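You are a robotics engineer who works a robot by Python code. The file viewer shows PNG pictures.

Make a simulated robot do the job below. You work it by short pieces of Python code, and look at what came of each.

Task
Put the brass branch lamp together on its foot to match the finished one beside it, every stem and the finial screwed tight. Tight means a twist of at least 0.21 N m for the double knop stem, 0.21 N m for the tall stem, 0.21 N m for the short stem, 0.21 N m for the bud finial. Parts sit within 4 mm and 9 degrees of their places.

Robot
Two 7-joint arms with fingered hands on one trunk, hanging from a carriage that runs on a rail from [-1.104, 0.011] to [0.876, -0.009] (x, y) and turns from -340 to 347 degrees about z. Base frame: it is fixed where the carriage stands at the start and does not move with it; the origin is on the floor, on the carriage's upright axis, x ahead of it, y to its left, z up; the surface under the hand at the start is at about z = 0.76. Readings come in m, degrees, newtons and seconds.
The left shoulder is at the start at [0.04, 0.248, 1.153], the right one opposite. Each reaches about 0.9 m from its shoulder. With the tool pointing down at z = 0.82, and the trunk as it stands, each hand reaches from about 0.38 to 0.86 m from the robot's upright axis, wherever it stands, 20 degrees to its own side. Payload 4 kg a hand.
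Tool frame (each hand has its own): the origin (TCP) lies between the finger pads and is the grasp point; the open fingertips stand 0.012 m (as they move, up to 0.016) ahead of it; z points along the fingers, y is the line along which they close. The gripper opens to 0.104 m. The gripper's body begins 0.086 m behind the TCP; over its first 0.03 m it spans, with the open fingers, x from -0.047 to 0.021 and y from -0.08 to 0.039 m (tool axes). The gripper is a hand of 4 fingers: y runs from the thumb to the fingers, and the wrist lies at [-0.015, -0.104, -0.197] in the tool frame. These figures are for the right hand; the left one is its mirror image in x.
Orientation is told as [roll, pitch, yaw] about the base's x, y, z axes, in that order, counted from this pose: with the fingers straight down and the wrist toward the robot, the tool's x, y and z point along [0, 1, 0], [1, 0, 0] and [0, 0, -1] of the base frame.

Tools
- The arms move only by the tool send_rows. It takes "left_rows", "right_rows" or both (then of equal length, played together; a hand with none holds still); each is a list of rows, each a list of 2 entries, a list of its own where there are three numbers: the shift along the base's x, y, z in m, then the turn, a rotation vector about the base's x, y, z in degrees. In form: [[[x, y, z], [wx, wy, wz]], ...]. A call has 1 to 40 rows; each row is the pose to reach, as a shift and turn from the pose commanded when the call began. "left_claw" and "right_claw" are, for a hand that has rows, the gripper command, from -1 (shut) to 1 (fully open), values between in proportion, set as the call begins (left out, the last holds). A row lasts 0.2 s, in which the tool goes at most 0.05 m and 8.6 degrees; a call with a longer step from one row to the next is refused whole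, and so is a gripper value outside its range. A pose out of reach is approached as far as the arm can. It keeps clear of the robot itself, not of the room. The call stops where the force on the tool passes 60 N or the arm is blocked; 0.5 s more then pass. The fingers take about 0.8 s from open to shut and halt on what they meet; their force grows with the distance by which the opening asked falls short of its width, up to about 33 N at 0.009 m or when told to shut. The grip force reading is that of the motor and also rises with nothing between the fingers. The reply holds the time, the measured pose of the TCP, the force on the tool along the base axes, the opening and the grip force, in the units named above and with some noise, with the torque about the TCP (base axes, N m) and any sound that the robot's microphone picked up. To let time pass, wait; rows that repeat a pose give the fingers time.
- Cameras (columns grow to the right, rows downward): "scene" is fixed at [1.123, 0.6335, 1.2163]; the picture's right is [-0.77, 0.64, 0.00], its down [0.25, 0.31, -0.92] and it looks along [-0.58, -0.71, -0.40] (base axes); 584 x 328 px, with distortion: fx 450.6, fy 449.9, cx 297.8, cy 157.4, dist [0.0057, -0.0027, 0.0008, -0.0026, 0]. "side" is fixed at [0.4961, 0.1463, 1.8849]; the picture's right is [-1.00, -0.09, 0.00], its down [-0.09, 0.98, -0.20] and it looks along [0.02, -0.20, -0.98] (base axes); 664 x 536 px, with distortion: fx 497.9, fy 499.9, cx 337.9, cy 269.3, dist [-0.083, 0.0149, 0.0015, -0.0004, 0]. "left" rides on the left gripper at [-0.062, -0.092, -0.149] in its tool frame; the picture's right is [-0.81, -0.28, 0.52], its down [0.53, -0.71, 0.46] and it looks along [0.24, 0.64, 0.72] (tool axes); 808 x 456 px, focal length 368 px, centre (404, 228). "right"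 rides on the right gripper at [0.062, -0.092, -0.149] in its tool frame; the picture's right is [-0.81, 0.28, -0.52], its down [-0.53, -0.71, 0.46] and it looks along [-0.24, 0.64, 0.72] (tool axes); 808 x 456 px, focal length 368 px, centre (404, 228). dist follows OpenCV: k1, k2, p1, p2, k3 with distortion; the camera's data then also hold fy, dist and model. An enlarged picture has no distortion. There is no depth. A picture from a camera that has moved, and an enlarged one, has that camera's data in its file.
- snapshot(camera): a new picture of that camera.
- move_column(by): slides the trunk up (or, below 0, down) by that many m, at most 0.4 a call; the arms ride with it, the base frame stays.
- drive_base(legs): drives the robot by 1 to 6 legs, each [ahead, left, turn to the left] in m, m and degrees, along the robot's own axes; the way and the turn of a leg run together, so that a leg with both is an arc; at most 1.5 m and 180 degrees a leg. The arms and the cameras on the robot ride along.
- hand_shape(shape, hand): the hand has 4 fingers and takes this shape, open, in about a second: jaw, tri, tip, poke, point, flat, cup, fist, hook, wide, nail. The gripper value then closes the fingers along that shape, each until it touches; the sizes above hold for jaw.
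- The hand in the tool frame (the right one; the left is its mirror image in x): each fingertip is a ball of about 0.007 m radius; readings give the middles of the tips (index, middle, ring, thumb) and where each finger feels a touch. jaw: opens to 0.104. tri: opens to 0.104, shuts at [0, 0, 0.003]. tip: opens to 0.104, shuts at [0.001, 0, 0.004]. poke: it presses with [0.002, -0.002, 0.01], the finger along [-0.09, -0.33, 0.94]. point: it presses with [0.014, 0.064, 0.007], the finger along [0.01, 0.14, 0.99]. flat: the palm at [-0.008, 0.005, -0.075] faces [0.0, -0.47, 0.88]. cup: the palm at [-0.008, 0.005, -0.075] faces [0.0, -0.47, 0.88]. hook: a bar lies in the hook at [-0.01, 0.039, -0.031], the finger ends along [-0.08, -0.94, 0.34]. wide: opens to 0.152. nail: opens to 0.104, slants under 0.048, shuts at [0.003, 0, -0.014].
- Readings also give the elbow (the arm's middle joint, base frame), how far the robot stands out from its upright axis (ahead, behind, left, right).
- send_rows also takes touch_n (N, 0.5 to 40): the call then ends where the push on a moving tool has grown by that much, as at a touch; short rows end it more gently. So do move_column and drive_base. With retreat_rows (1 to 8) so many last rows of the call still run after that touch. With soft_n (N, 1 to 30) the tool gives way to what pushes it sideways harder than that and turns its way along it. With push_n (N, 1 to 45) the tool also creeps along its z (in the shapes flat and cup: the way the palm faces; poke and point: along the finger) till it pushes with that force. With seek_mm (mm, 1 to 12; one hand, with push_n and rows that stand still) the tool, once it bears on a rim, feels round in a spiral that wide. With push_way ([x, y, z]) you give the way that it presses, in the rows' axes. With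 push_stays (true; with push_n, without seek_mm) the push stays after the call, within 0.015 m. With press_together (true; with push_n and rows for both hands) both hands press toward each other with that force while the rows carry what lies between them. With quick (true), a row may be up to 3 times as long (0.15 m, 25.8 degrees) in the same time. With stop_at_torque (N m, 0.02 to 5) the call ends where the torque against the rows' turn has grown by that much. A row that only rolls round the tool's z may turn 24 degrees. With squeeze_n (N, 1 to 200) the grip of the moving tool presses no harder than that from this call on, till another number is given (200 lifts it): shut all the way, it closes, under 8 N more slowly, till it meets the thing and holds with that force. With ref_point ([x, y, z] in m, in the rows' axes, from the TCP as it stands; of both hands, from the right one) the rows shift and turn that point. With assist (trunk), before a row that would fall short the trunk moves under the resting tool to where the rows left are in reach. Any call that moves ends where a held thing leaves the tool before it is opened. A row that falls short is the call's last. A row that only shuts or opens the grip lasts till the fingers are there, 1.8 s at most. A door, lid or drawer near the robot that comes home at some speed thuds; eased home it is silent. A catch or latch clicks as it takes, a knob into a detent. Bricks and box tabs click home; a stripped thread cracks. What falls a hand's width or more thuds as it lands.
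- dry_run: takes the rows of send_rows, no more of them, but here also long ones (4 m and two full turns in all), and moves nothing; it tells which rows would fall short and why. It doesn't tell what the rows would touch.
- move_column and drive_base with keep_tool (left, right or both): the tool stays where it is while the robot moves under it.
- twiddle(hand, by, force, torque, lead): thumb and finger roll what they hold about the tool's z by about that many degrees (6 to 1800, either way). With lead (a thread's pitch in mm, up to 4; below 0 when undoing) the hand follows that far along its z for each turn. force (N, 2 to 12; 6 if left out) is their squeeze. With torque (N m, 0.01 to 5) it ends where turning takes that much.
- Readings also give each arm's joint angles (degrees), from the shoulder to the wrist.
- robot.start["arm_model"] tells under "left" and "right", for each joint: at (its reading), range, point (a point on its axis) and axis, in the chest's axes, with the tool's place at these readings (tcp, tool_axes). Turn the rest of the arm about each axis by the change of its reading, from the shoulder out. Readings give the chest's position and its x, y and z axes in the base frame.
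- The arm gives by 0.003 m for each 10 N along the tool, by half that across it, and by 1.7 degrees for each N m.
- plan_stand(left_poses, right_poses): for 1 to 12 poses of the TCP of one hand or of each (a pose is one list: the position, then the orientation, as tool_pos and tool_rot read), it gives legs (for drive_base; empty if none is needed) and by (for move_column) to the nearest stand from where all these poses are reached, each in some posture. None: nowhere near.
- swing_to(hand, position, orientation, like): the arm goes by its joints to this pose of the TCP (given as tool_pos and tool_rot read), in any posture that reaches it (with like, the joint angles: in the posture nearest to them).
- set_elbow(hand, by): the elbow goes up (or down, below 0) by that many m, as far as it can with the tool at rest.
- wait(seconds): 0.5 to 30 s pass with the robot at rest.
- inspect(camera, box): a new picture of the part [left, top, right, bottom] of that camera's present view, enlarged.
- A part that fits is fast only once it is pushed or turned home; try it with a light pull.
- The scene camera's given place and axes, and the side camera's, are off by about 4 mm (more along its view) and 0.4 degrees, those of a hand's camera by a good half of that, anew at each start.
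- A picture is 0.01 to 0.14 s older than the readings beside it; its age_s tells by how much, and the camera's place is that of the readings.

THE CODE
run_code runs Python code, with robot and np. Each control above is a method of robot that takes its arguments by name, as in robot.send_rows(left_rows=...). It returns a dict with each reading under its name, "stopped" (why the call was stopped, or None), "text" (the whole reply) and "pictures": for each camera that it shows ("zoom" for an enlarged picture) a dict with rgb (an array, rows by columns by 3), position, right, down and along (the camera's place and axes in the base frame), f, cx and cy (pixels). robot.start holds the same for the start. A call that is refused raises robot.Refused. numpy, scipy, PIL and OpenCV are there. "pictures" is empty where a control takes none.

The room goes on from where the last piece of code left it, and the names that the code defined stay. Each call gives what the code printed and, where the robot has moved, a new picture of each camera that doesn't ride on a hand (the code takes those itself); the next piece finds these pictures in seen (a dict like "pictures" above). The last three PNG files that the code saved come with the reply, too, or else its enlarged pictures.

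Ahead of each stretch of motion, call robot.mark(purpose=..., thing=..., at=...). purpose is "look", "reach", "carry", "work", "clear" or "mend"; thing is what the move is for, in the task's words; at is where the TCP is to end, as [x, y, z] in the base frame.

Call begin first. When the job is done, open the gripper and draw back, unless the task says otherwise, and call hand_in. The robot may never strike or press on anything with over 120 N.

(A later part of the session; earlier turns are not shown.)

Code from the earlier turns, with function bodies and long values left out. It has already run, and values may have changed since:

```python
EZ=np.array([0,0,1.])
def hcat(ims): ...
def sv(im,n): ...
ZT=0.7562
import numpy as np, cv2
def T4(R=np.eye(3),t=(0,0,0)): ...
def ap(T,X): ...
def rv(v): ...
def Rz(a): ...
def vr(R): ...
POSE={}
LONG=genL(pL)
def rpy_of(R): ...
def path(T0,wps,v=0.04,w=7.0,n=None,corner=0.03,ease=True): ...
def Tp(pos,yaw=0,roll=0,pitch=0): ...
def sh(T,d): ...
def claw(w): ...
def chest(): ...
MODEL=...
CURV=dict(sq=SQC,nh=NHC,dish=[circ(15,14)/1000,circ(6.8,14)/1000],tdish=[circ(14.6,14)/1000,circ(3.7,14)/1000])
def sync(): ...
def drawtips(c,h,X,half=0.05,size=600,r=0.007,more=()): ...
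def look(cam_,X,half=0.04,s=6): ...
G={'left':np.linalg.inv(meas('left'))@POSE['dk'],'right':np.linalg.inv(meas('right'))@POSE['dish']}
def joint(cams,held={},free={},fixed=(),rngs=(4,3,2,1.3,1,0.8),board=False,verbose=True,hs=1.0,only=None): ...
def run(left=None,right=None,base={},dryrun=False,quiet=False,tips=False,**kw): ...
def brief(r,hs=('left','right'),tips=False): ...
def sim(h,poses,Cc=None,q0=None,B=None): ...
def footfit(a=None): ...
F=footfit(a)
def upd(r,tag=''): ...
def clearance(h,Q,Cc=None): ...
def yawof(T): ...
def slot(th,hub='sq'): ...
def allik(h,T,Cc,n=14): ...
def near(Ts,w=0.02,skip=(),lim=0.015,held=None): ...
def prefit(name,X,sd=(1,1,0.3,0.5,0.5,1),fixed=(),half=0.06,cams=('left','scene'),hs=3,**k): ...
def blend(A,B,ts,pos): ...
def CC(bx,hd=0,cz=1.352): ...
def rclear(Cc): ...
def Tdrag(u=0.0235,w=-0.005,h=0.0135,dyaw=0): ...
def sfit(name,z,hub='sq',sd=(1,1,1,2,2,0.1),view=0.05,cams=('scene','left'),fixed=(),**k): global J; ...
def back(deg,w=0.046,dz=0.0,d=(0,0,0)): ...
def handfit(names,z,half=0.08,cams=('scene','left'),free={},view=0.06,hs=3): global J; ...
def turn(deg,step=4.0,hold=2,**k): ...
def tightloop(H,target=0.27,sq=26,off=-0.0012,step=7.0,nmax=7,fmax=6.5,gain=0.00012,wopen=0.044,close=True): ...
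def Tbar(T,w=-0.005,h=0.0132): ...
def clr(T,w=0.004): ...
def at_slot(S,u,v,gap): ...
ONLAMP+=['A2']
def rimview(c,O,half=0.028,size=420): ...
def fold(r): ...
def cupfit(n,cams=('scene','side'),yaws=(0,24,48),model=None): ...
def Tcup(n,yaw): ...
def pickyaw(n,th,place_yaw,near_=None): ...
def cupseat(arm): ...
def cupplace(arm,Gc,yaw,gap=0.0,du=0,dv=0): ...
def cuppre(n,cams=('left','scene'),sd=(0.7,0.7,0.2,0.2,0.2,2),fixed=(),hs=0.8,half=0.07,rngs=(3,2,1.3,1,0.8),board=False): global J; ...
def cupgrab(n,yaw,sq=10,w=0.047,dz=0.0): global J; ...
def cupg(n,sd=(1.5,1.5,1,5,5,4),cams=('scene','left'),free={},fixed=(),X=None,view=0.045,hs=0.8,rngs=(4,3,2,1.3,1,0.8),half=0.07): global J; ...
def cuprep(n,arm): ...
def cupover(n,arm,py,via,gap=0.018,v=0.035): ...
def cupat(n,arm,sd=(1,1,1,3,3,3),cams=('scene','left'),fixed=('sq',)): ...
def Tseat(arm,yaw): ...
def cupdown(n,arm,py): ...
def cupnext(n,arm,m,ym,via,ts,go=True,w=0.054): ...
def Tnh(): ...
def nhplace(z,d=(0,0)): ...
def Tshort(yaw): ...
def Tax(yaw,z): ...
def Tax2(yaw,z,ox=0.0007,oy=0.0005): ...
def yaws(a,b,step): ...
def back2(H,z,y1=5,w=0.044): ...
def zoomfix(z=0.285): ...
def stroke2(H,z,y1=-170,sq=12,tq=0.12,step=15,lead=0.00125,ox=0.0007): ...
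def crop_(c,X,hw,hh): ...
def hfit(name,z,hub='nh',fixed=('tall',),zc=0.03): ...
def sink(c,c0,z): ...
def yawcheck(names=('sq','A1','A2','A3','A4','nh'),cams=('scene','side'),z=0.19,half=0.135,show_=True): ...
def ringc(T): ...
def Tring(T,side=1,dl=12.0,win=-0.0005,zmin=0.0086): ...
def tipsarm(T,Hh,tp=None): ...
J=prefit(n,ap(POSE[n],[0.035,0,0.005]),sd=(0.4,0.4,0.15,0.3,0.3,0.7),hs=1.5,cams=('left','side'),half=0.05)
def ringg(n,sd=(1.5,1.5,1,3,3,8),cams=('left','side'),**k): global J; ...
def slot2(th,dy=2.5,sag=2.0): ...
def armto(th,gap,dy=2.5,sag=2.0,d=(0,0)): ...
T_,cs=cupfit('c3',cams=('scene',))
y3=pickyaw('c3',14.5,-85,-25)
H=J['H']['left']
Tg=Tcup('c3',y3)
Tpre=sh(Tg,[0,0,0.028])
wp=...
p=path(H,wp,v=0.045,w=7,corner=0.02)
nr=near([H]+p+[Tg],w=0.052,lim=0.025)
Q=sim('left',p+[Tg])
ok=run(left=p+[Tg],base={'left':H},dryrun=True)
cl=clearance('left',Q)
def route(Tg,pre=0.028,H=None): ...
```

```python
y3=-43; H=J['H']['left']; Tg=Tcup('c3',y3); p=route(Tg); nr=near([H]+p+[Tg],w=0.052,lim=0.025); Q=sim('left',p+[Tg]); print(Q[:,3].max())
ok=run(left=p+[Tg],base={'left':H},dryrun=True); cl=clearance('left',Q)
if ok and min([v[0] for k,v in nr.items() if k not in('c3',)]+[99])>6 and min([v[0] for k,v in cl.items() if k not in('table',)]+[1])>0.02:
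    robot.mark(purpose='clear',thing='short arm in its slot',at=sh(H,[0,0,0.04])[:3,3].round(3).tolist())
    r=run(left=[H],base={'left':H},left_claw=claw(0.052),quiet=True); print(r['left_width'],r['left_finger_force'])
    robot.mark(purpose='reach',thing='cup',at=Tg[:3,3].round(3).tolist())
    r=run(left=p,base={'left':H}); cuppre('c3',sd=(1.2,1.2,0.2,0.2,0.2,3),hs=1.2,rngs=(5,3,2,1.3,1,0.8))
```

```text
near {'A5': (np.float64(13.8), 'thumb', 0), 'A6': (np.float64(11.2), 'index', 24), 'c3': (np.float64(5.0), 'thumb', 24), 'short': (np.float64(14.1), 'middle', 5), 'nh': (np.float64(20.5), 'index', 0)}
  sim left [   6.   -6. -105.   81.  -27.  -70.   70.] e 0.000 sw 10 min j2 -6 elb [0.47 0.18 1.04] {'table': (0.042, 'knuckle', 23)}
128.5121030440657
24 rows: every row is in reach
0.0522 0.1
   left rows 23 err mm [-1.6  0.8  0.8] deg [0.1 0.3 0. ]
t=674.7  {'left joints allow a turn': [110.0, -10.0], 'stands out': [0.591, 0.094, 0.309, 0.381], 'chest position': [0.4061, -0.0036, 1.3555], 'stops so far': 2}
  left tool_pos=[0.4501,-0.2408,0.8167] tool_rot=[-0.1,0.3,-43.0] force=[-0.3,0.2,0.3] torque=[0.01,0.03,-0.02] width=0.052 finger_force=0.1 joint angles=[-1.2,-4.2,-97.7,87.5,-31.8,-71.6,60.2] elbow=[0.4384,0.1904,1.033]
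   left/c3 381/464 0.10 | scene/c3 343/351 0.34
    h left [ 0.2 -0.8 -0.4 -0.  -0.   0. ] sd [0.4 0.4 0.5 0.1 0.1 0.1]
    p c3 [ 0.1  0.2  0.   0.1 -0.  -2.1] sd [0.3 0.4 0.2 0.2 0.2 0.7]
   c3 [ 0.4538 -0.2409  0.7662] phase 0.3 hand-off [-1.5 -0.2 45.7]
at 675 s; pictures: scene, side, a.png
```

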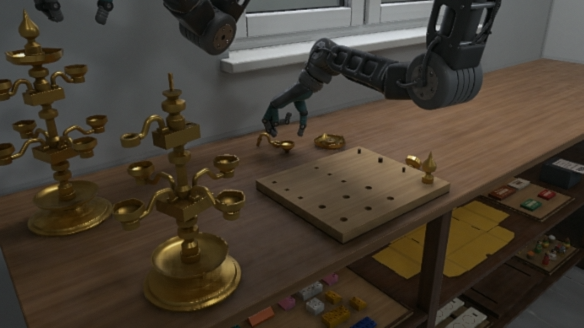

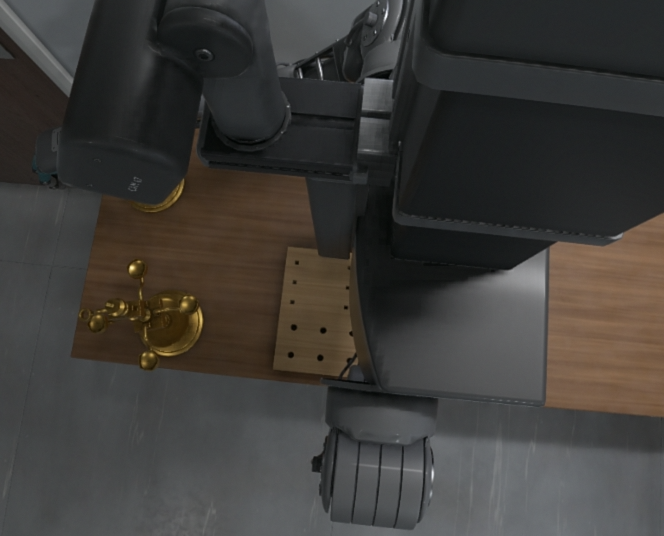

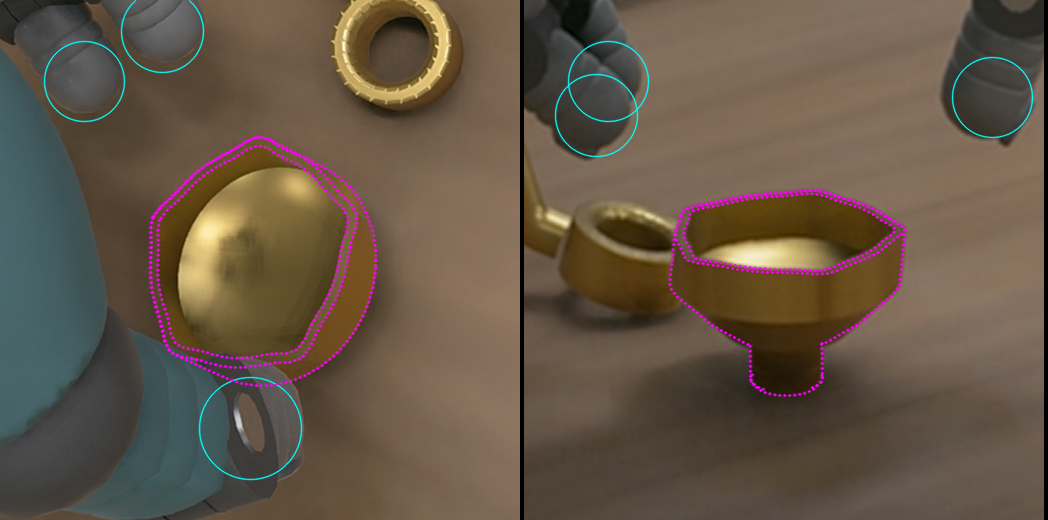

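```python
Jc=J
X=ap(POSE['A6'],[0.028,0,0.005]); cs={c:look(c,X,0.075,s={'left':3}.get(c,6)) for c in ('left','scene')}
Jx=joint(cs,free={'A6':(1.5,1.5,0.3,0.5,0.5,2)},fixed=('c3',),hs=1,rngs=(6,4,3,2,1.3,1)); POSE['A6']=Jx['P']['A6']; print('A6 ring',np.round(ringc(POSE['A6']),4),yawof(POSE['A6']))
X=F+[0.03,0.01,0.262]; cs={'scene':look('scene',X,0.06)}
Jx=joint(cs,free={'A5':(0.3,0.3,0.7,1.5,2,2)},fixed=('nh','short'),rngs=(6,4,3,2,1.3,1)); POSE['A5']=Jx['P']['A5']; E=np.linalg.inv(slot(13,'nh'))@POSE['A5']; print('A5',np.round(E[:3,3]*1000,1),np.round(vr(E[:3,:3]),1))
J=Jc; near([Tcup('c3',y3)],w=0.052,lim=0.02); cupgrab('c3',y3)
```

```text
left/A6 258/258 0.11 | left/c3 327/330 0.10 | scene/A6 315/319 0.22 | scene/c3 346/351 0.30
    h left [-0.  -0.8 -0.2 -0.1  0.   0. ] sd [0.2 0.1 0.4 0.1 0.1 0.1]
    p A6 [-0.2 -0.3 -0.   0.2 -0.1 -0.2] sd [0.2 0.2 0.1 0.3 0.3 0.3]
A6 ring [ 0.452  -0.2892  0.7644] 132.55772119617092
   scene/A5 53/346 0.12 | scene/nh 91/315 0.15 | scene/short 52/258 0.23
    p A5 [ 0.2 -0.  -0.5 -0.3  2.2 -0.2] sd [0.2 0.3 0.3 1.3 0.8 1.6]
A5 [0.8 0.6 0.4] [1.5 5.6 1.1]
  near {'A6': (np.float64(11.5), 'index', 0), 'c3': (np.float64(5.0), 'thumb', 0)}
   left/c3 289/455 0.14 | scene/c3 345/351 0.33
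    h left [ 0.4  0.3 -0.7  0.   0.   0. ] sd [0.3 0.2 0.4 0.1 0.1 0.1]
    p c3 [-0.  -0.   0.   0.  -0.  -0.2] sd [0.2 0.2 0.1 0.1 0.1 0.6]
   c3 [ 0.4537 -0.2409  0.7662] phase 0.1 hand-off [ 1.5 -0.4 16.5]
  err [ 0.9  0.1 -0.9] None
   scene/left 304/349 0.31 | left/left 200/455 0.10
    h left [-0.5  0.4 -0.4  0.  -0.   0. ] sd [0.6 0.6 0.5 0.1 0.1 0.1]
    g left [-0.8 -0.2  0.4  1.5 -0.2  0.4] sd [0.4 0.2 0.5 0.4 0.3 1. ]
   c3 rel F [-433.  -318.6   10.1] tilt [-0.2 -1.1]
   in-hand change: deg [ 0.9  1.3 -0.4] tips [[-8.9, 20.1, 4.2], [8.6, 21.1, 3.3], [-0.2, -28.2, 2.7]] touch [[-8.1, 14.7, 4.1], [5.5, 16.6, 4.1], None, [0.1, -21.4, 2.8]] 8.0
   tips in part [[9.9, -20.4, 13.4], [22.6, -8.3, 13.9], [-19.2, 19.2, 13.9]] part yaw 0.3
at 677 s; pictures: scene, side, a.png
```

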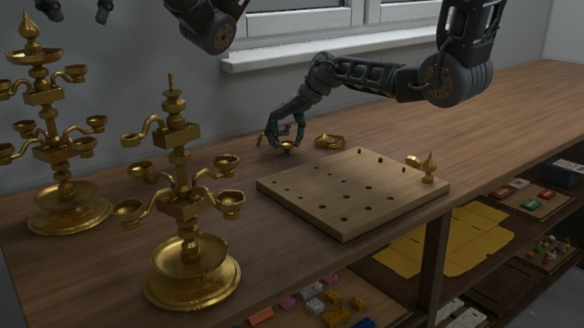

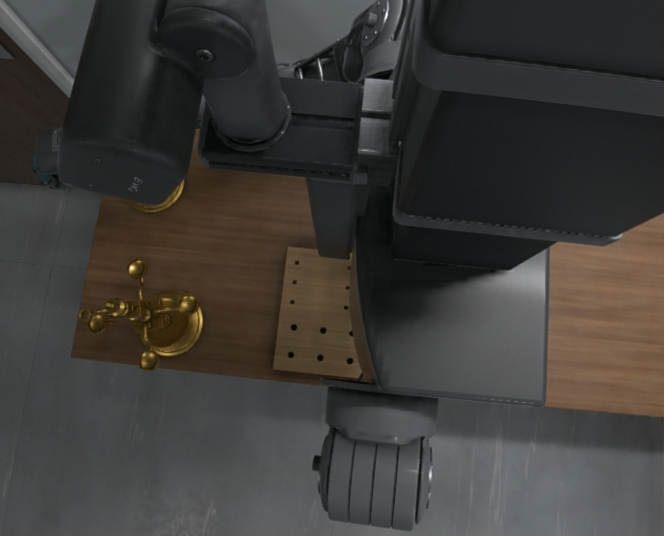

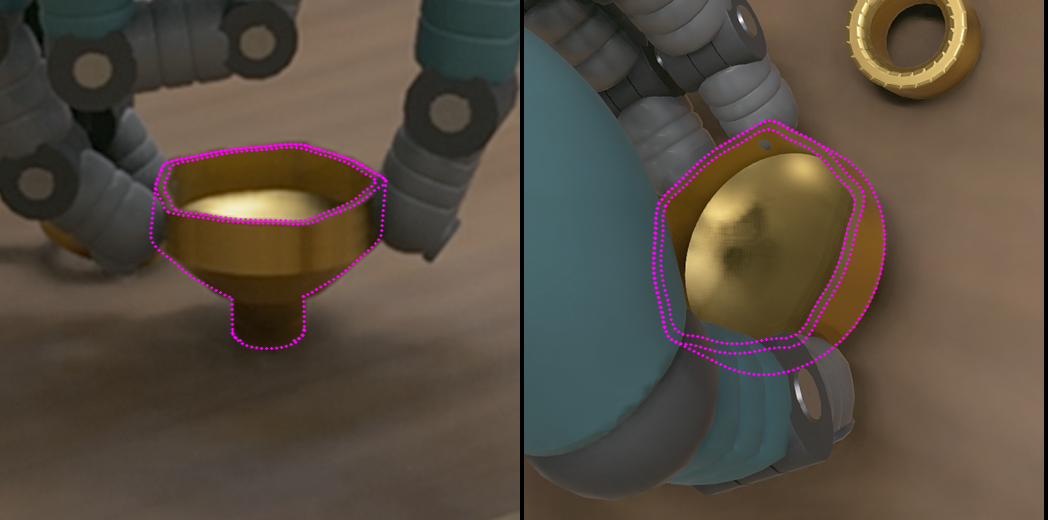

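```python
Jc=J; X=F+[0.02,0.005,0.27]; cs={'scene':look('scene',X,0.075)}
Jx=joint(cs,free={'A5':(1.5,1.5,0.7,1.5,2,2),'nh':(1.5,1.5,0.3,0.3,0.3,2),'short':(1.5,1.5,0.3,0.3,0.3,0.1)},rngs=(10,6,4,3,2,1.3,1))
sv(drawtips(Jx['C']['scene'],None,X,0.065,size=700,more=[(MODEL[n],Jx['P'][n],CURV.get(n,())) for n in Jx['P']]),'a.png'); print('foot',np.round((footfit()-F)*1000,1)); J=Jc
```

```text
scene/A5 63/347 0.16 | scene/nh 94/315 0.16 | scene/short 54/301 0.23
    p A5 [-0.1 -0.2  0.1 -0.2  0.9  0.5] sd [0.5 1.2 0.5 1.3 0.6 1.3]
    p nh [-0.2 -0.   0.   0.  -0.  -0.3] sd [0.5 0.7 0.3 0.3 0.3 1.1]
    p short [ 0.1  0.7 -0.1 -0.  -0.   0. ] sd [0.4 0.8 0.3 0.3 0.3 0.1]
foot [0.4 1.5 0. ]
at 677 s; pictures: a.png
```

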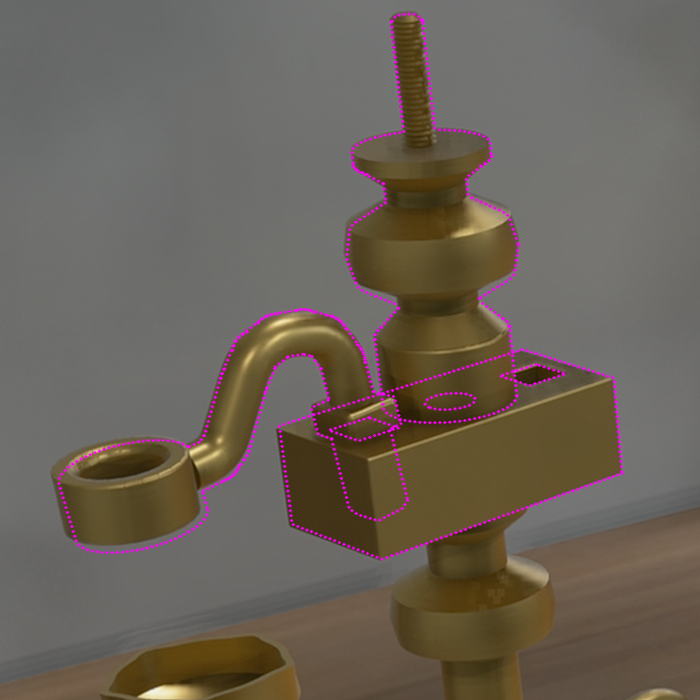

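```python
S=slot(13,'nh'); POSE['A5']=T4(S[:3,:3]@Rz(1.0)@rv([1.0,4.6,0]),ap(S,[0.0008,0.0003,0.0005]))
def cupover2(n,arm,py,via,ts,gap=0.018,v=0.042,fixed=('nh','short')):
    H=J['H']['left']; Gc=G['left']; Tpre=cupplace(arm,Gc,py,gap=gap); print(np.round(rpy_of(Tpre[:3,:3]),1))
    wp=[sh(H,[0,0,0.03])]+blend(H,Tpre,ts,via)+[sh(Tpre,0.014*EZ),Tpre]
    p=path(H,wp,v=v,w=7,corner=0.018); print(len(p)); nr=near(p[2:]+[cupplace(arm,Gc,py,gap=0.012)],w=0.034,skip=(n,arm),held=(n,Gc),lim=0.025); Q=sim('left',p); cl=clearance('left',Q[2:]); print(Q[:,3].max())
    near([cupplace(arm,Gc,py)],w=0.052,skip=(n,),lim=0.025)
    if run(left=p+[cupplace(arm,Gc,py)],base={'left':H},dryrun=True) and min([v_[0] for v_ in nr.values()]+[99])>6 and min([v[0] for k,v in cl.items() if k not in('table','short','fin')]+[1])>0.02:
        robot.mark(purpose='carry',thing='cup to the ring of a short arm',at=cupplace(arm,Gc,py)[:3,3].round(3).tolist())
        r=run(left=p,base={'left':H},quiet=True); cupat(n,arm,fixed=fixed)
cupover2('c3','A5',-100,[[0.50,-0.215,0.85],[0.62,-0.10,0.92],[0.72,0.04,1.02],[0.80,0.15,1.065],[0.89,0.185,1.07],[0.955,0.15,1.075]],[0.05,0.25,0.5,0.7,0.85,0.97])
```

```text
[  -6.    -2.  -101.1]
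26
  near {}
  sim left [ 57.  28. -53.  74.  94. -87. -63.] e 0.000 sw 57 min j2 -4 elb [0.71 0.37 1.21] {}
135.90636001819817
  near {'A5': (np.float64(16.9), 'thumb', 0)}
27 rows: every row is in reach
   scene/left 59/389 0.09 | scene/A5 43/349 0.25 | scene/nh 89/315 0.16 | scene/short 46/302 0.22 | left/left 192/454 0.07 | left/A5 211/285 0.13 | left/nh 260/359 0.09 | left/short 210/215 0.08
    h left [ 0.4 -1.5  1.1  0.1  0.  -0. ] sd [0.1 0.3 0.3 0.1 0.1 0.1]
    g left [-0.6 -0.6  0.4 -0.2  0.4 -1.4] sd [0.3 0.2 0.3 0.6 0.4 1.1]
    p A5 [-0.1  0.2 -0.2 -0.7  0.1 -1.1] sd [0.1 0.3 0.2 0.6 0.5 0.4]
   c3 rel F [ 66.3  17.7 283.9] tilt [ 5.  -0.2]
   in-hand change: deg [ 0.2 -0.4  1.4] tips [[-9.0, 21.0, 3.4], [8.6, 21.1, 3.3], [-0.1, -23.6, 3.3]] touch [[-7.5, 16.9, 3.9], [5.5, 16.6, 4.0], None, [-1.1, -17.8, 3.7]] 9.9
   tips in part [[11.4, -20.2, 13.8], [23.3, -7.2, 13.6], [-15.7, 16.3, 12.9]] part yaw -58.8
   peg tip in ring frame [-3.4  1.7 10.4] tilt [-0.  -0.9] spout 0.2
at 683 s; pictures: scene, side, a.png
```

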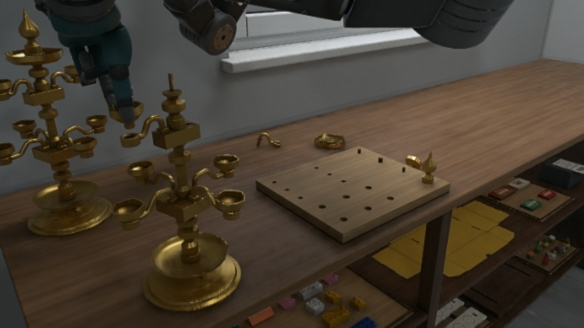

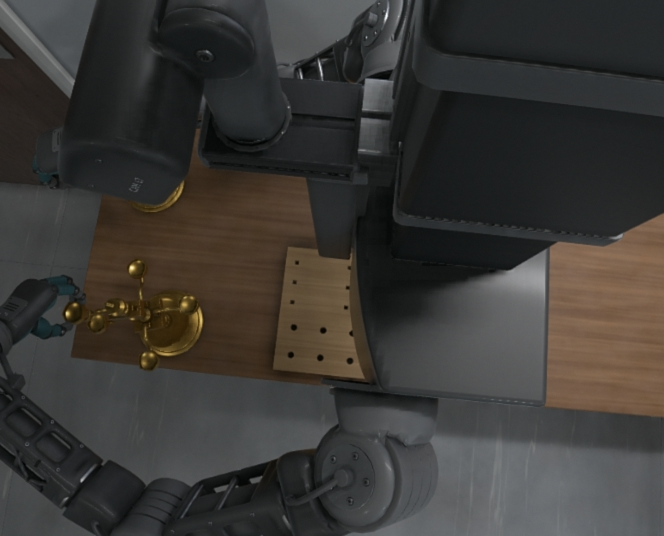

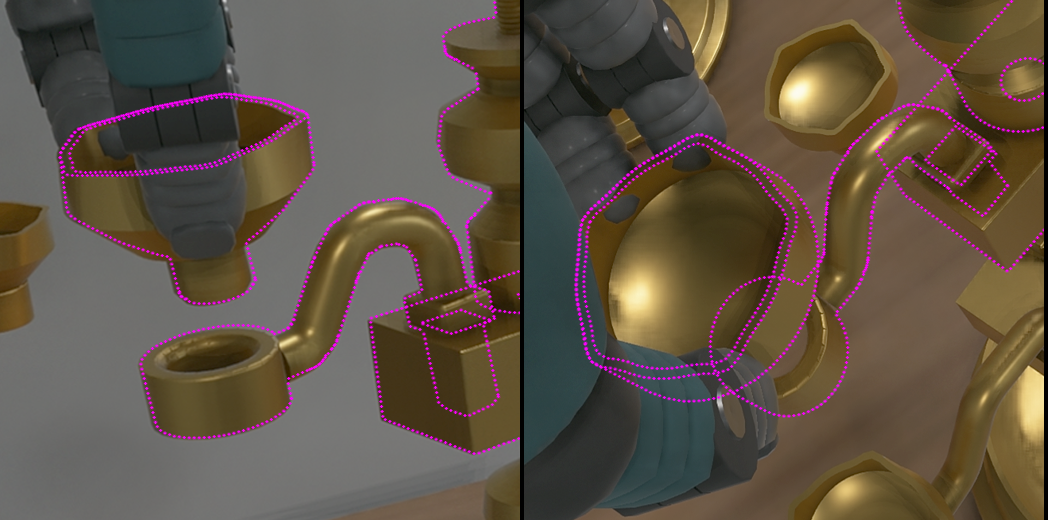

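```python
def cupdown(n,arm,py,fixed=('nh','short')):
    POSE[arm]=J['P'][arm]; H=J['H']['left']
    T1=cupplace(arm,G['left'],py,gap=0.013); T2=cupplace(arm,G['left'],py,gap=-0.0005)
    print(np.round((T1-H)[:3,3]*1000,1),np.round(vr(T1[:3,:3]@H[:3,:3].T),1))
    r=run(left=path(H,[T1,T2],n=7,corner=0.002),base={'left':H},touch_n=2.5)
    cupat(n,arm,fixed=fixed); return r
r=cupdown('c3','A5',-100)
```

```text
[ 2.9 -0.6 -7.6] [-0.9 -0.2 -0.2]
   left rows 7 err mm [1.3 0.  1. ] deg [ 0.  -0.1  0. ]
t=685.3 STOP: stopped in row 7 (left hand): the force on the tool changed by as much as was asked; the commanded pose now lies on the row's line, as far along as th {'left joints allow a turn': [100.0, -230.0], 'stands out': [0.662, 0.094, 0.46, 0.381], 'chest position': [0.406, -0.0036, 1.355], 'stops so far': 2}
  left tool_pos=[0.9574,0.0933,1.0407] tool_rot=[-5.5,-2.7,-100.8] force=[0.6,0.3,0.1] torque=[-0.03,0.03,-0.01] width=0.0309 finger_force=10.0 joint angles=[54.1,27.4,-50.4,73.5,92.0,-86.9,-64.4] elbow=[0.7052,0.3673,1.1974]
   scene/left 92/398 0.18 | scene/A5 51/347 0.32 | scene/nh 91/315 0.12 | scene/short 41/302 0.21 | left/left 186/454 0.08 | left/A5 201/292 0.14 | left/nh 256/358 0.08 | left/short 222/227 0.11
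    h left [ 0.7 -0.4 -0.9  0.  -0.1 -0.1] sd [0.1 0.3 0.3 0.1 0.1 0.1]
    g left [-0.4 -0.8 -0.1 -0.7  0.3  0.4] sd [0.3 0.2 0.3 0.6 0.4 1.1]
    p A5 [ 0.1 -0.3 -0.1 -0.2  0.7 -0.9] sd [0.1 0.3 0.2 0.7 0.5 0.5]
   c3 rel F [ 69.2  16.2 262.8] tilt [5.4 0.8]
   in-hand change: deg [-0.2 -0.7 -0.5] tips [[-9.0, 21.0, 3.4], [8.6, 21.1, 3.3], [-1.2, -25.3, 2.4]] touch [[-8.3, 16.3, 3.8], [4.8, 16.8, 2.7], None, [-1.6, -18.9, 3.3]] 10.0
   tips in part [[11.7, -19.6, 13.7], [23.6, -6.6, 13.7], [-17.2, 17.5, 14.0]] part yaw -58.6
   peg tip in ring frame [ 0.7  0.5 -9.7] tilt [-0.2 -0. ] spout 1.3
at 686 s; pictures: scene, side, a.png
```

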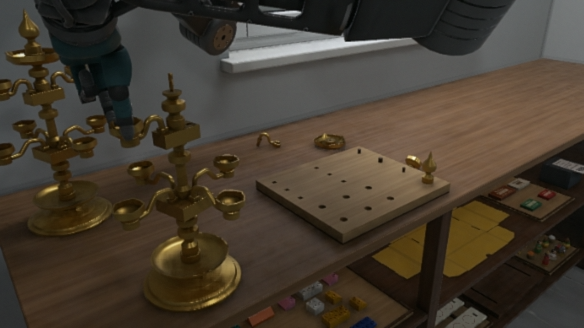

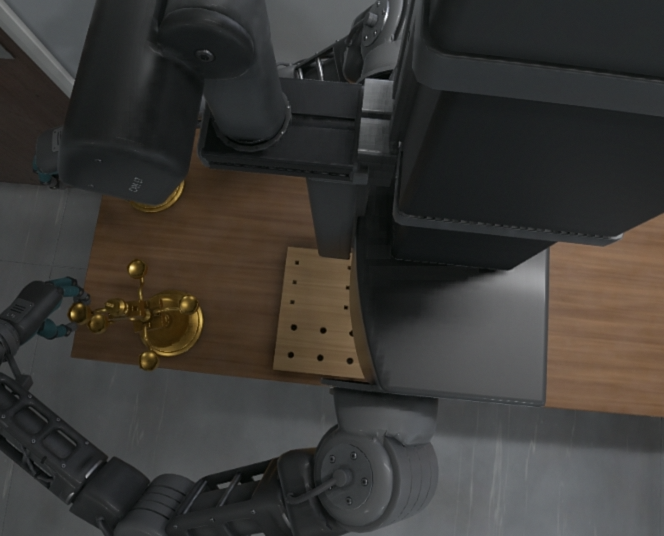

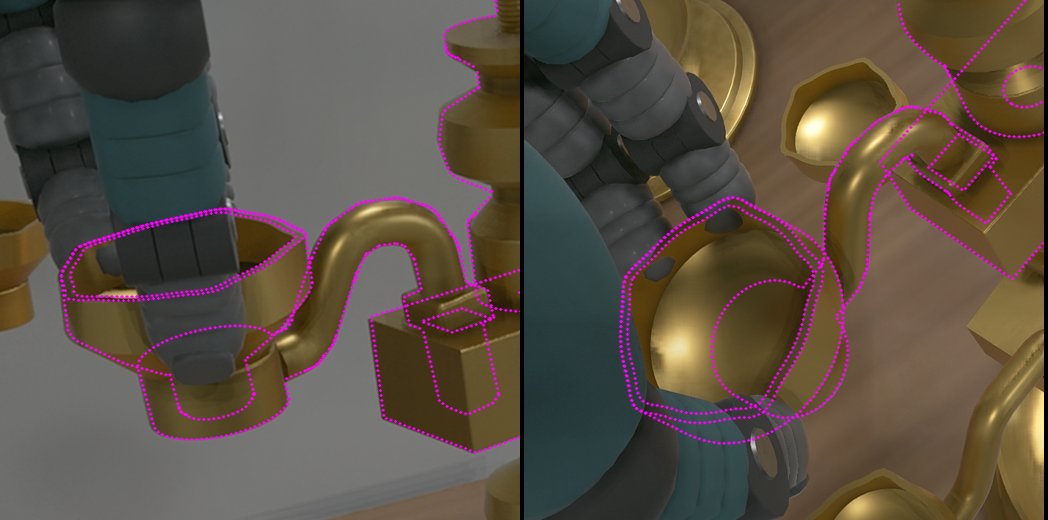

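```python
POSE['A5']=J['P']['A5']; POSE['c3']=J['W']['left'].copy(); ONLAMP.append('c3')
for cz in (1.355,1.315,1.30): print(cz,rclear(CC(0.406,-0.8,cz)))
H=J['H']['left']; Tg=Tring(POSE['A6'],-1); print(tipsarm(POSE['A6'],Tg))
Tpre=sh(Tg,-0.028*Tg[:3,2]+[0,0,0.04]); e=Tpre[:3,3]
wp=[sh(H,[0.003,0.001,0.035])]+blend(H,Tpre,[0.05,0.15,0.45,0.7,0.9],[[0.94,0.12,1.108],[0.82,0.08,1.10],[0.69,-0.06,0.97],[0.56,-0.19,0.89],e+[0.025,0.02,0.015]])+[Tpre]
p=path(H,wp,v=0.045,w=7,corner=0.02); print(len(p)); nr=near([H]+p+[Tg],w=0.052,lim=0.025); Q=sim('left',p+[sh(Tg,[0,0,0.04])]); print(Q[:,3].max())
ok=run(left=p+[sh(Tg,[0,0,0.04]),sh(Tg,[0,0,0.033])],base={'left':H},dryrun=True); cl=clearance('left',Q)
```

```text
1.355 {'wall': (0.066, 'elbow')}
1.315 {'wall': (0.066, 'elbow')}
1.3 {'sill': (0.07, 'elbow'), 'wall': (0.066, 'elbow'), 'ref': (0.064, 'finger')}
([[5.4, 16.0, 2.4], [-11.4, 12.4, -0.5], [3.4, -16.1, 1.4]], array([ 8.6, 11.4,  8.6]))
23
  near {'A5': (np.float64(17.9), 'thumb', 0), 'A6': (np.float64(4.2), 'ring', 24), 'c3': (np.float64(4.5), 'thumb', 0), 'short': (np.float64(12.3), 'index', 4)}
  sim left [ 15.  -8. -95.  79.  34. -47. -41.] e 0.000 sw 21 min j2 -8 elb [0.53 0.17 1.05] {}
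118.01862527523946
25 rows: every row is in reach
at 686 s; pictures: scene, side
```

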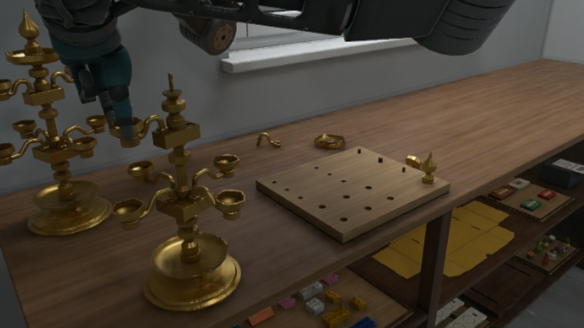

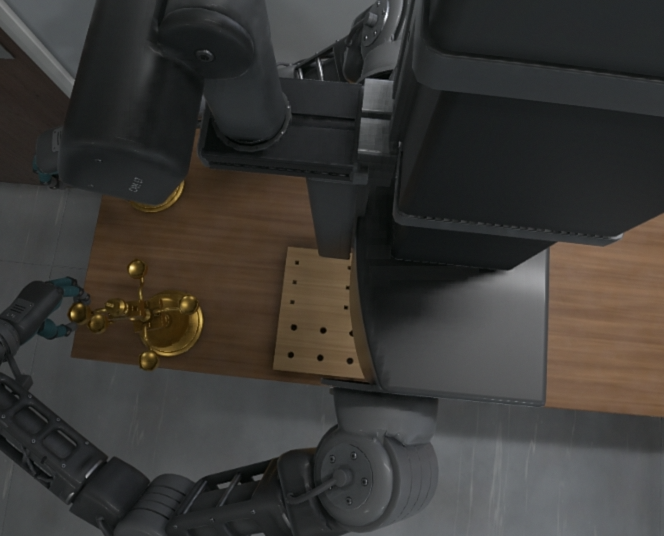

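```python
n='A6'
if ok:
    robot.mark(purpose='clear',thing='cup in its ring',at=sh(H,[0,0,0.035])[:3,3].round(3).tolist())
    r=run(left=[H],base={'left':H},left_claw=claw(0.052),quiet=True); print(r['left_width'],r['left_finger_force'])
    robot.mark(purpose='reach',thing='short arm',at=Tg[:3,3].round(3).tolist())
    r=run(left=p,base={'left':H})
    if not r['stopped']:
        r=upd(robot.move_column(by=-0.04),'column'); sync(); brief(r)
        J=prefit(n,ap(POSE[n],[0.03,0,0.005]),sd=(1,1,0.2,0.3,0.3,1),cams=('left','scene'),half=0.07)
        print(np.round(ringc(POSE[n])-[0,0,ZT],4),yawof(POSE[n]),np.round((J['H']['left']-Tring(POSE[n],-1))[:3,3]*1000,1))
```

```text
0.052 0.0
   left rows 23 err mm [-1.2  0.9 -1.1] deg [-0.1 -0.1 -0.1]
t=692.0  {'left joints allow a turn': [0.0, -60.0], 'stands out': [0.591, 0.094, 0.311, 0.381], 'chest position': [0.4061, -0.0036, 1.355], 'stops so far': 2}
  left tool_pos=[0.4453,-0.2845,0.8399] tool_rot=[9.3,-4.4,-126.1] force=[0.0,1.1,-0.8] torque=[-0.03,0.02,0.01] width=0.0521 finger_force=0.0 joint angles=[12.7,-6.8,-92.2,86.1,30.8,-53.3,-41.0] elbow=[0.5165,0.1752,1.0453]
t=693.1  {'stands out': [0.591, 0.094, 0.311, 0.381], 'chest position': [0.4055, -0.0039, 1.3152], 'stops so far': 2}
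  left tool_pos=[0.4455,-0.286,0.8] tool_rot=[9.2,-4.4,-126.1] force=[-0.5,-0.2,0.0] torque=[-0.01,0.03,-0.02] width=0.0521 finger_force=0.0 joint angles=[12.3,-6.8,-92.0,86.1,30.6,-53.5,-41.2] elbow=[0.5173,0.1735,1.0035]
  right tool_pos=[0.9332,-0.1129,1.1091] tool_rot=[-1.3,-8.9,11.0] force=[-0.2,-0.1,-0.3] torque=[0.01,0.0,-0.03] width=0.051 finger_force=0.2 joint angles=[27.4,13.7,-26.4,123.0,10.2,-97.1,22.0] elbow=[0.6139,-0.319,1.0441]
   left/A6 135/280 0.12 | scene/A6 319/319 0.21
    h left [-0.5 -1.4 -1.7 -0.  -0.  -0. ] sd [0.4 0.9 1.  0.1 0.1 0.1]
    p A6 [ 0.1 -0.  -0.   0.   0.   0.1] sd [0.3 0.4 0.2 0.3 0.2 0.5]
[ 0.452  -0.2893  0.0083] 132.63502727833142 [-3.9  2.5 24.9]
at 693 s; pictures: scene, side, a.png
```

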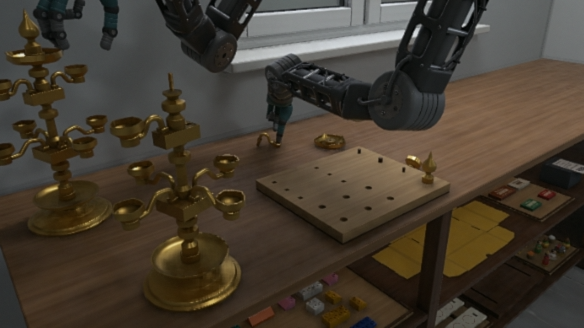

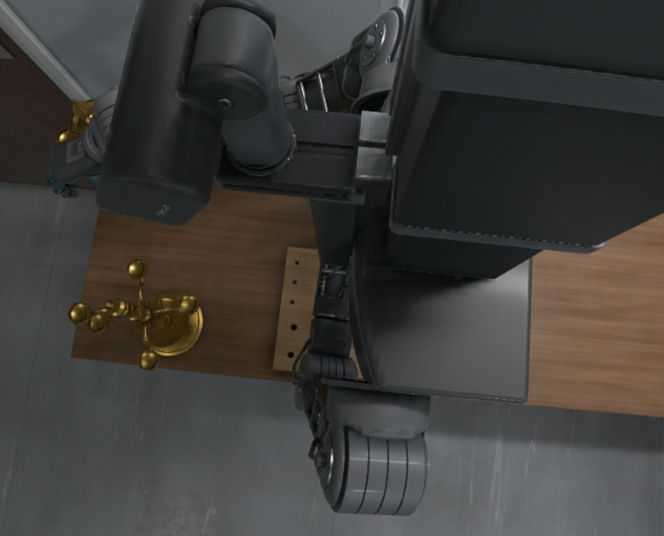

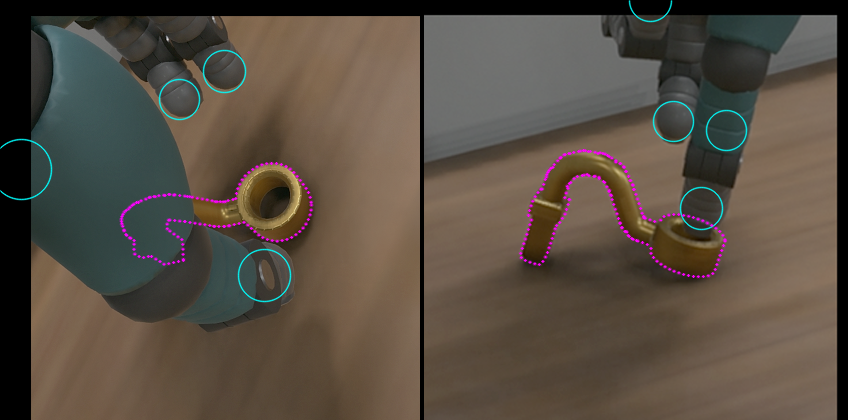

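```python
Tg=Tring(POSE[n],-1); H=J['H']['left']; print(np.round(rpy_of(Tg[:3,:3]),1),tipsarm(POSE[n],Tg))
Tg1=sh(Tg,[0,0,0.0015]); p=path(H,[sh(Tg1,-0.016*Tg[:3,2]),Tg1],n=5,corner=0.004)
if run(left=p+[sh(Tg,[0,0,-0.003])],base={'left':H},dryrun=True):
    r=run(left=p,base={'left':H},touch_n=2,left_claw=claw(0.034),quiet=True)
    J=prefit(n,ap(POSE[n],[0.035,0,0.012]),sd=(0.4,0.4,0.15,0.3,0.3,0.7),hs=1.5,cams=('left','scene'),half=0.06); Hh=J['H']['left']
    print(r['stopped'],r['left_force'],r.get('left_touch'),np.round((Hh-Tring(POSE[n],-1))[:3,3]*1000,1),tipsarm(POSE[n],Hh,np.array(r['left_fingertips'])[[0,1,3]]))
```

```text
[   9.2   -4.4 -125.9] ([[5.4, 16.0, 2.3], [-11.4, 12.4, -0.5], [3.4, -16.1, 1.4]], array([ 8.6, 11.4,  8.6]))
6 rows: every row is in reach
   left/A6 84/287 0.11 | scene/A6 277/319 0.22
    h left [ 0.8 -0.9 -0.2 -0.  -0.  -0. ] sd [0.3 0.8 0.8 0.1 0.1 0.1]
    p A6 [-0.   0.1 -0.  -0.   0.  -0.1] sd [0.2 0.3 0.1 0.3 0.3 0.5]
None [0.7, -0.6, 0.0] None [0.1 0.6 2.1] ([[2.4, 26.0, 4.1], [-14.4, 22.0, 1.1], [5.4, -24.2, 3.4]], array([11.3, 13.8,  9.9]))
at 695 s; pictures: scene, side, a.png
```

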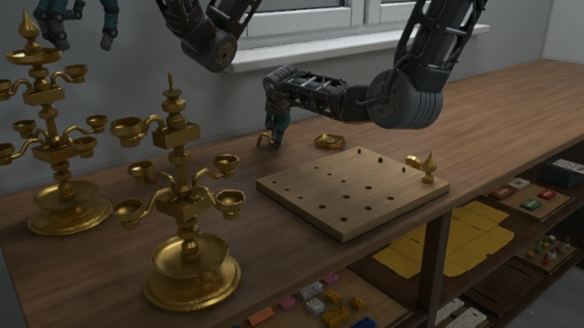

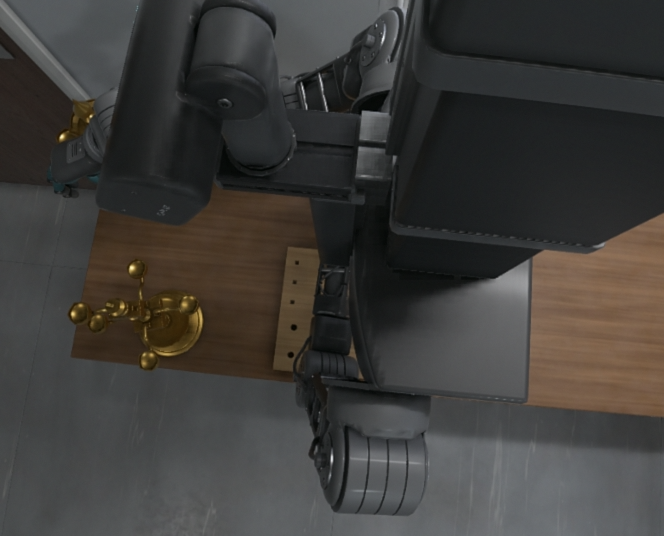

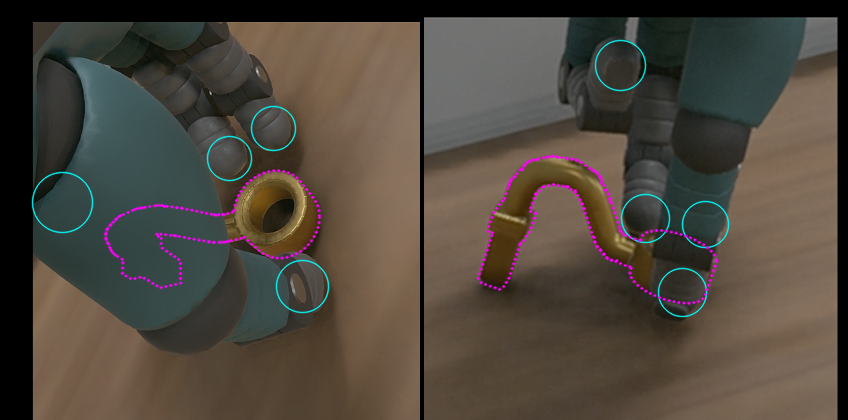

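```python
Tn=sh(Tring(POSE[n],-1),[0,0,0.0002])
r=run(left=[Tn,Tn],base={'left':Hh},quiet=True); print(r['left_force'],r.get('left_touch'))
r=run(left=[Tn,Tn],base={'left':Tn},left_claw=-1,squeeze_n=9,quiet=True); print(r['left_finger_force'],r['left_width'],r['left_force'])
G['left']=np.linalg.inv(Tn)@POSE[n]; ringg(n,cams=('left','scene'))
```

```text
[-0.4, 0.2, 0.3] None
5.1 0.0149 [0.6, 0.4, 1.3]
   left/left 53/277 0.14 | scene/left 271/319 0.22
    h left [ 0.6 -0.3 -1.   0.   0.  -0. ] sd [0.7 0.9 0.6 0.1 0.1 0.1]
    g left [ 0.8  0.4 -0.8  2.4  0.1 -0.3] sd [0.3 0.7 0.8 1.2 0.5 1. ]
   A6 rel F [-403.1 -401.5   17.4] tilt [-11.8  15.5]
   in-hand change: deg [-2.3 -0.4  0.6] tips [[-7.7, 13.5, 3.7], [7.6, 12.4, 4.2], [-0.6, -17.3, 3.1]] touch [[-6.9, 8.0, 3.0], [5.5, 8.3, 6.2], None, [-1.8, -10.9, 3.9]] 5.1
   tips az [ 77. 135. -79.] r [15.8 15.6 16.5] w [2.9 0.  3.1] U 132.6 pitch 19.1 roll 1.7 ring z 8.6
at 697 s; pictures: scene, side, a.png
```

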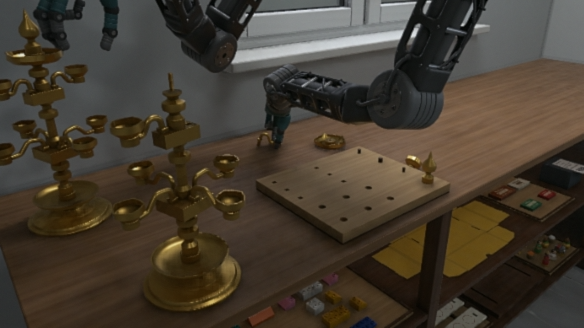

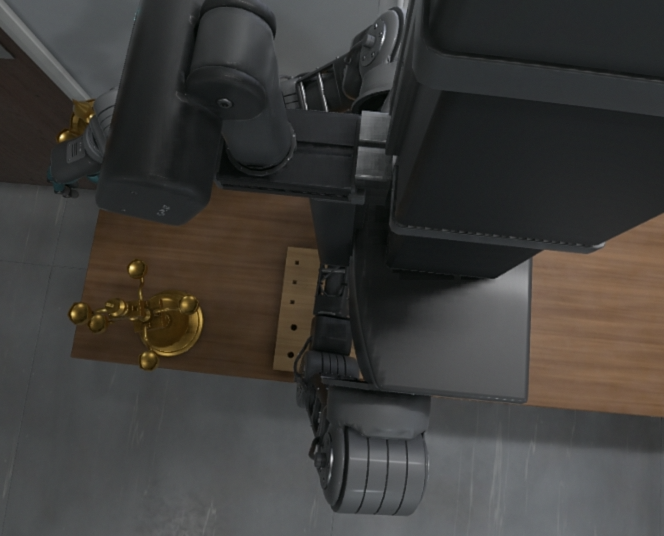

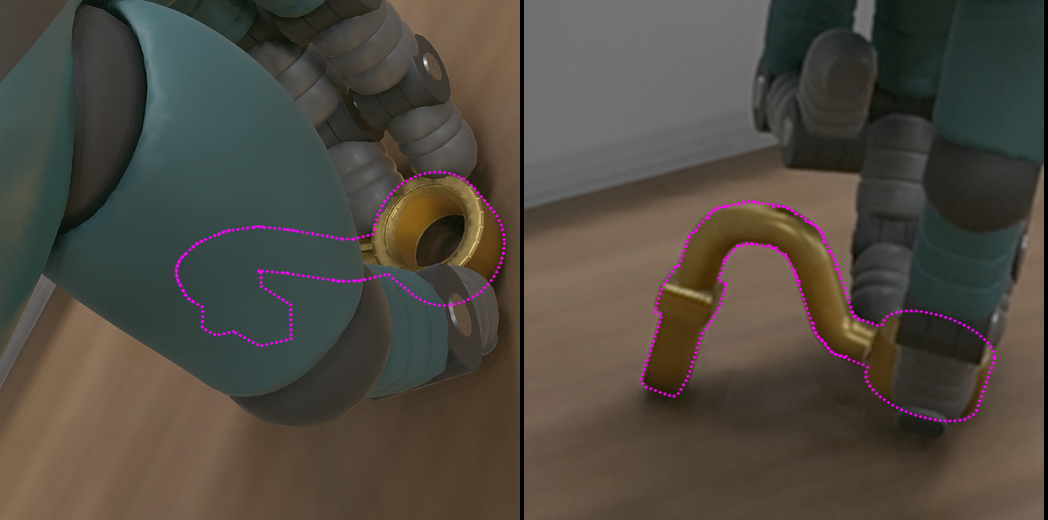

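```python
H=J['H']['left']; W0=J['W']['left'].copy(); T1=sh(H,[0,0,-0.0016])
r=run(left=[T1,T1],base={'left':H},left_claw=-1,squeeze_n=2.5,quiet=True); print(r['left_finger_force'],r['left_force'])
r=run(left=[T1,T1,T1],base={'left':T1},left_claw=-1,squeeze_n=9,quiet=True); print(r['left_finger_force'],r['left_width'],r['left_force'])
G['left']=np.linalg.inv(T1)@W0; ringg(n,sd=(1,1,1,2,2,4),cams=('left','scene'))
```

```text
2.5 [-0.4, 0.6, 3.2]
8.7 0.0125 [0.9, -0.8, 2.3]
   left/left 45/279 0.10 | scene/left 270/322 0.22
    h left [ 0.3 -0.4 -0.1  0.   0.   0. ] sd [0.7 0.9 0.6 0.1 0.1 0.1]
    g left [ 0.7 -0.2 -0.6 -0.4 -0.1  0.5] sd [0.3 0.6 0.8 1.1 0.4 0.9]
   A6 rel F [-402.8 -402.    17.1] tilt [-12.   15.2]
   in-hand change: deg [ 0.4 -0.  -0.6] tips [[-8.2, 12.1, 4.0], [8.5, 9.5, 4.3], [0.2, -17.1, 3.4]] touch [[-6.7, 8.3, 3.4], [7.5, 5.6, 5.1], None, [-2.3, -11.5, 2.5]] 8.7
   tips az [ 73. 145. -83.] r [14.7 13.9 16.4] w [ 1.8 -1.   1.7] U 133.1 pitch 19.0 roll 1.6 ring z 8.4
at 698 s; pictures: scene, side, a.png
```

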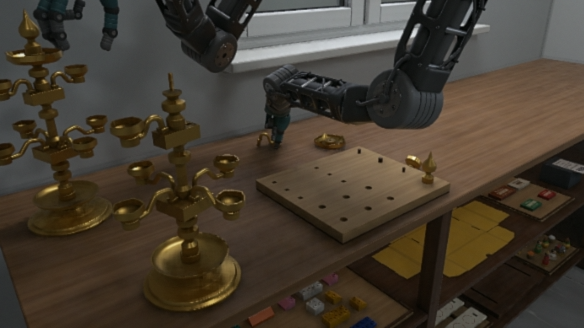

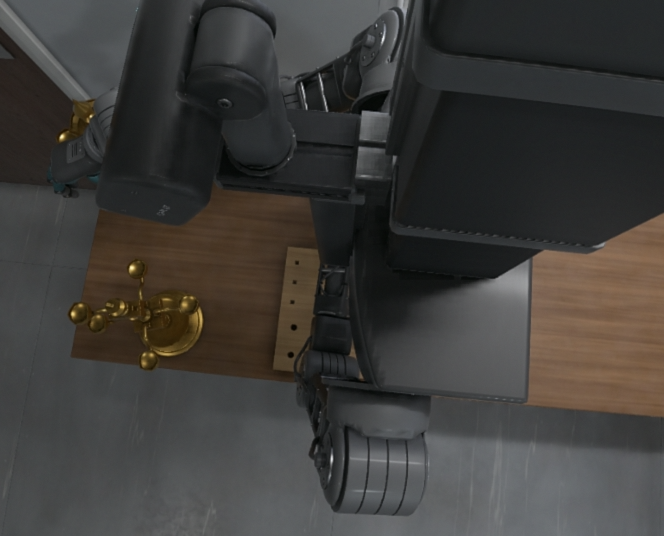

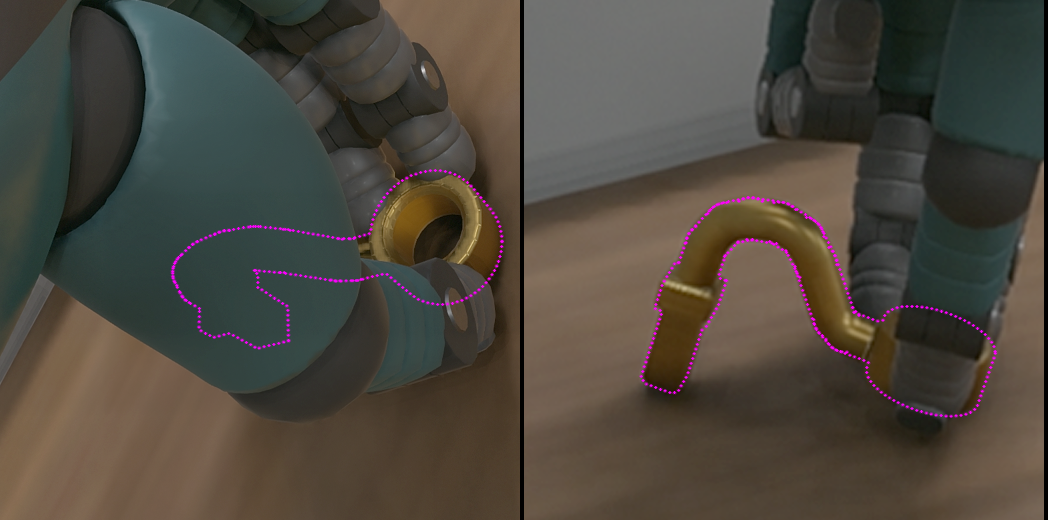

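```python
robot.mark(purpose='carry',thing='short arm to the narrow hub',at=armto(193,-0.0173)[:3,3].round(3).tolist())
r=upd(robot.move_column(by=0.04),'column'); sync(); brief(r,['left'])
ringg(n,sd=(1,1,1,3,3,3),cams=('left','scene'))
pic=robot.snapshot(camera='right')['pictures']['right']; im=pic['rgb'].copy()
S=slot(193,'nh'); d=S[:3,3]-np.array(pic['position']); u=pic['cx']+pic['f']*(d@pic['right'])/(d@pic['along']); v=pic['cy']+pic['f']*(d@pic['down'])/(d@pic['along']); print(u,v,pic['position']); sv(im,'b.png')
```

```text
t=699.5  {'stands out': [0.591, 0.094, 0.312, 0.381], 'chest position': [0.4069, -0.0045, 1.3552], 'stops so far': 2}
  left tool_pos=[0.4492,-0.2894,0.8132] tool_rot=[9.3,-4.5,-125.5] force=[0.2,0.3,-1.2] torque=[0.02,0.01,-0.04] width=0.0125 finger_force=9.2 joint angles=[12.1,-7.7,-92.2,80.6,31.9,-49.3,-43.5] elbow=[0.5141,0.1698,1.0452]
   left/left 37/273 0.08 | scene/left 105/325 0.24
    h left [ 0.7 -0.1 -0.9  0.   0.   0. ] sd [0.8 0.9 0.6 0.1 0.1 0.1]
    g left [ 0.2 -0.5 -1.  -0.  -3.  -0. ] sd [0.2 0.7 0.8 1.8 0.6 1.2]
   A6 rel F [-402.4 -401.1   53.3] tilt [-9.8 12.8]
   in-hand change: deg [ 0.7 -3.  -0. ] tips [[-8.2, 12.1, 4.0], [8.5, 9.5, 4.3], [-1.4, -17.0, 3.1]] touch [[-7.3, 8.7, 4.5], [6.4, 5.9, 6.0], None, [-1.6, -11.6, 2.5]] 9.2
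   tips az [ 76. 145. -79.] r [15.  14.7 15.7] w [ 0.9 -1.1  1.3] U 133.2 pitch 15.8 roll 1.6 ring z 47.2
-50.87723321757841 268.2564913583758 [ 0.8079 -0.0682  1.2767]
at 700 s; pictures: scene, side, a.png, b.png
```

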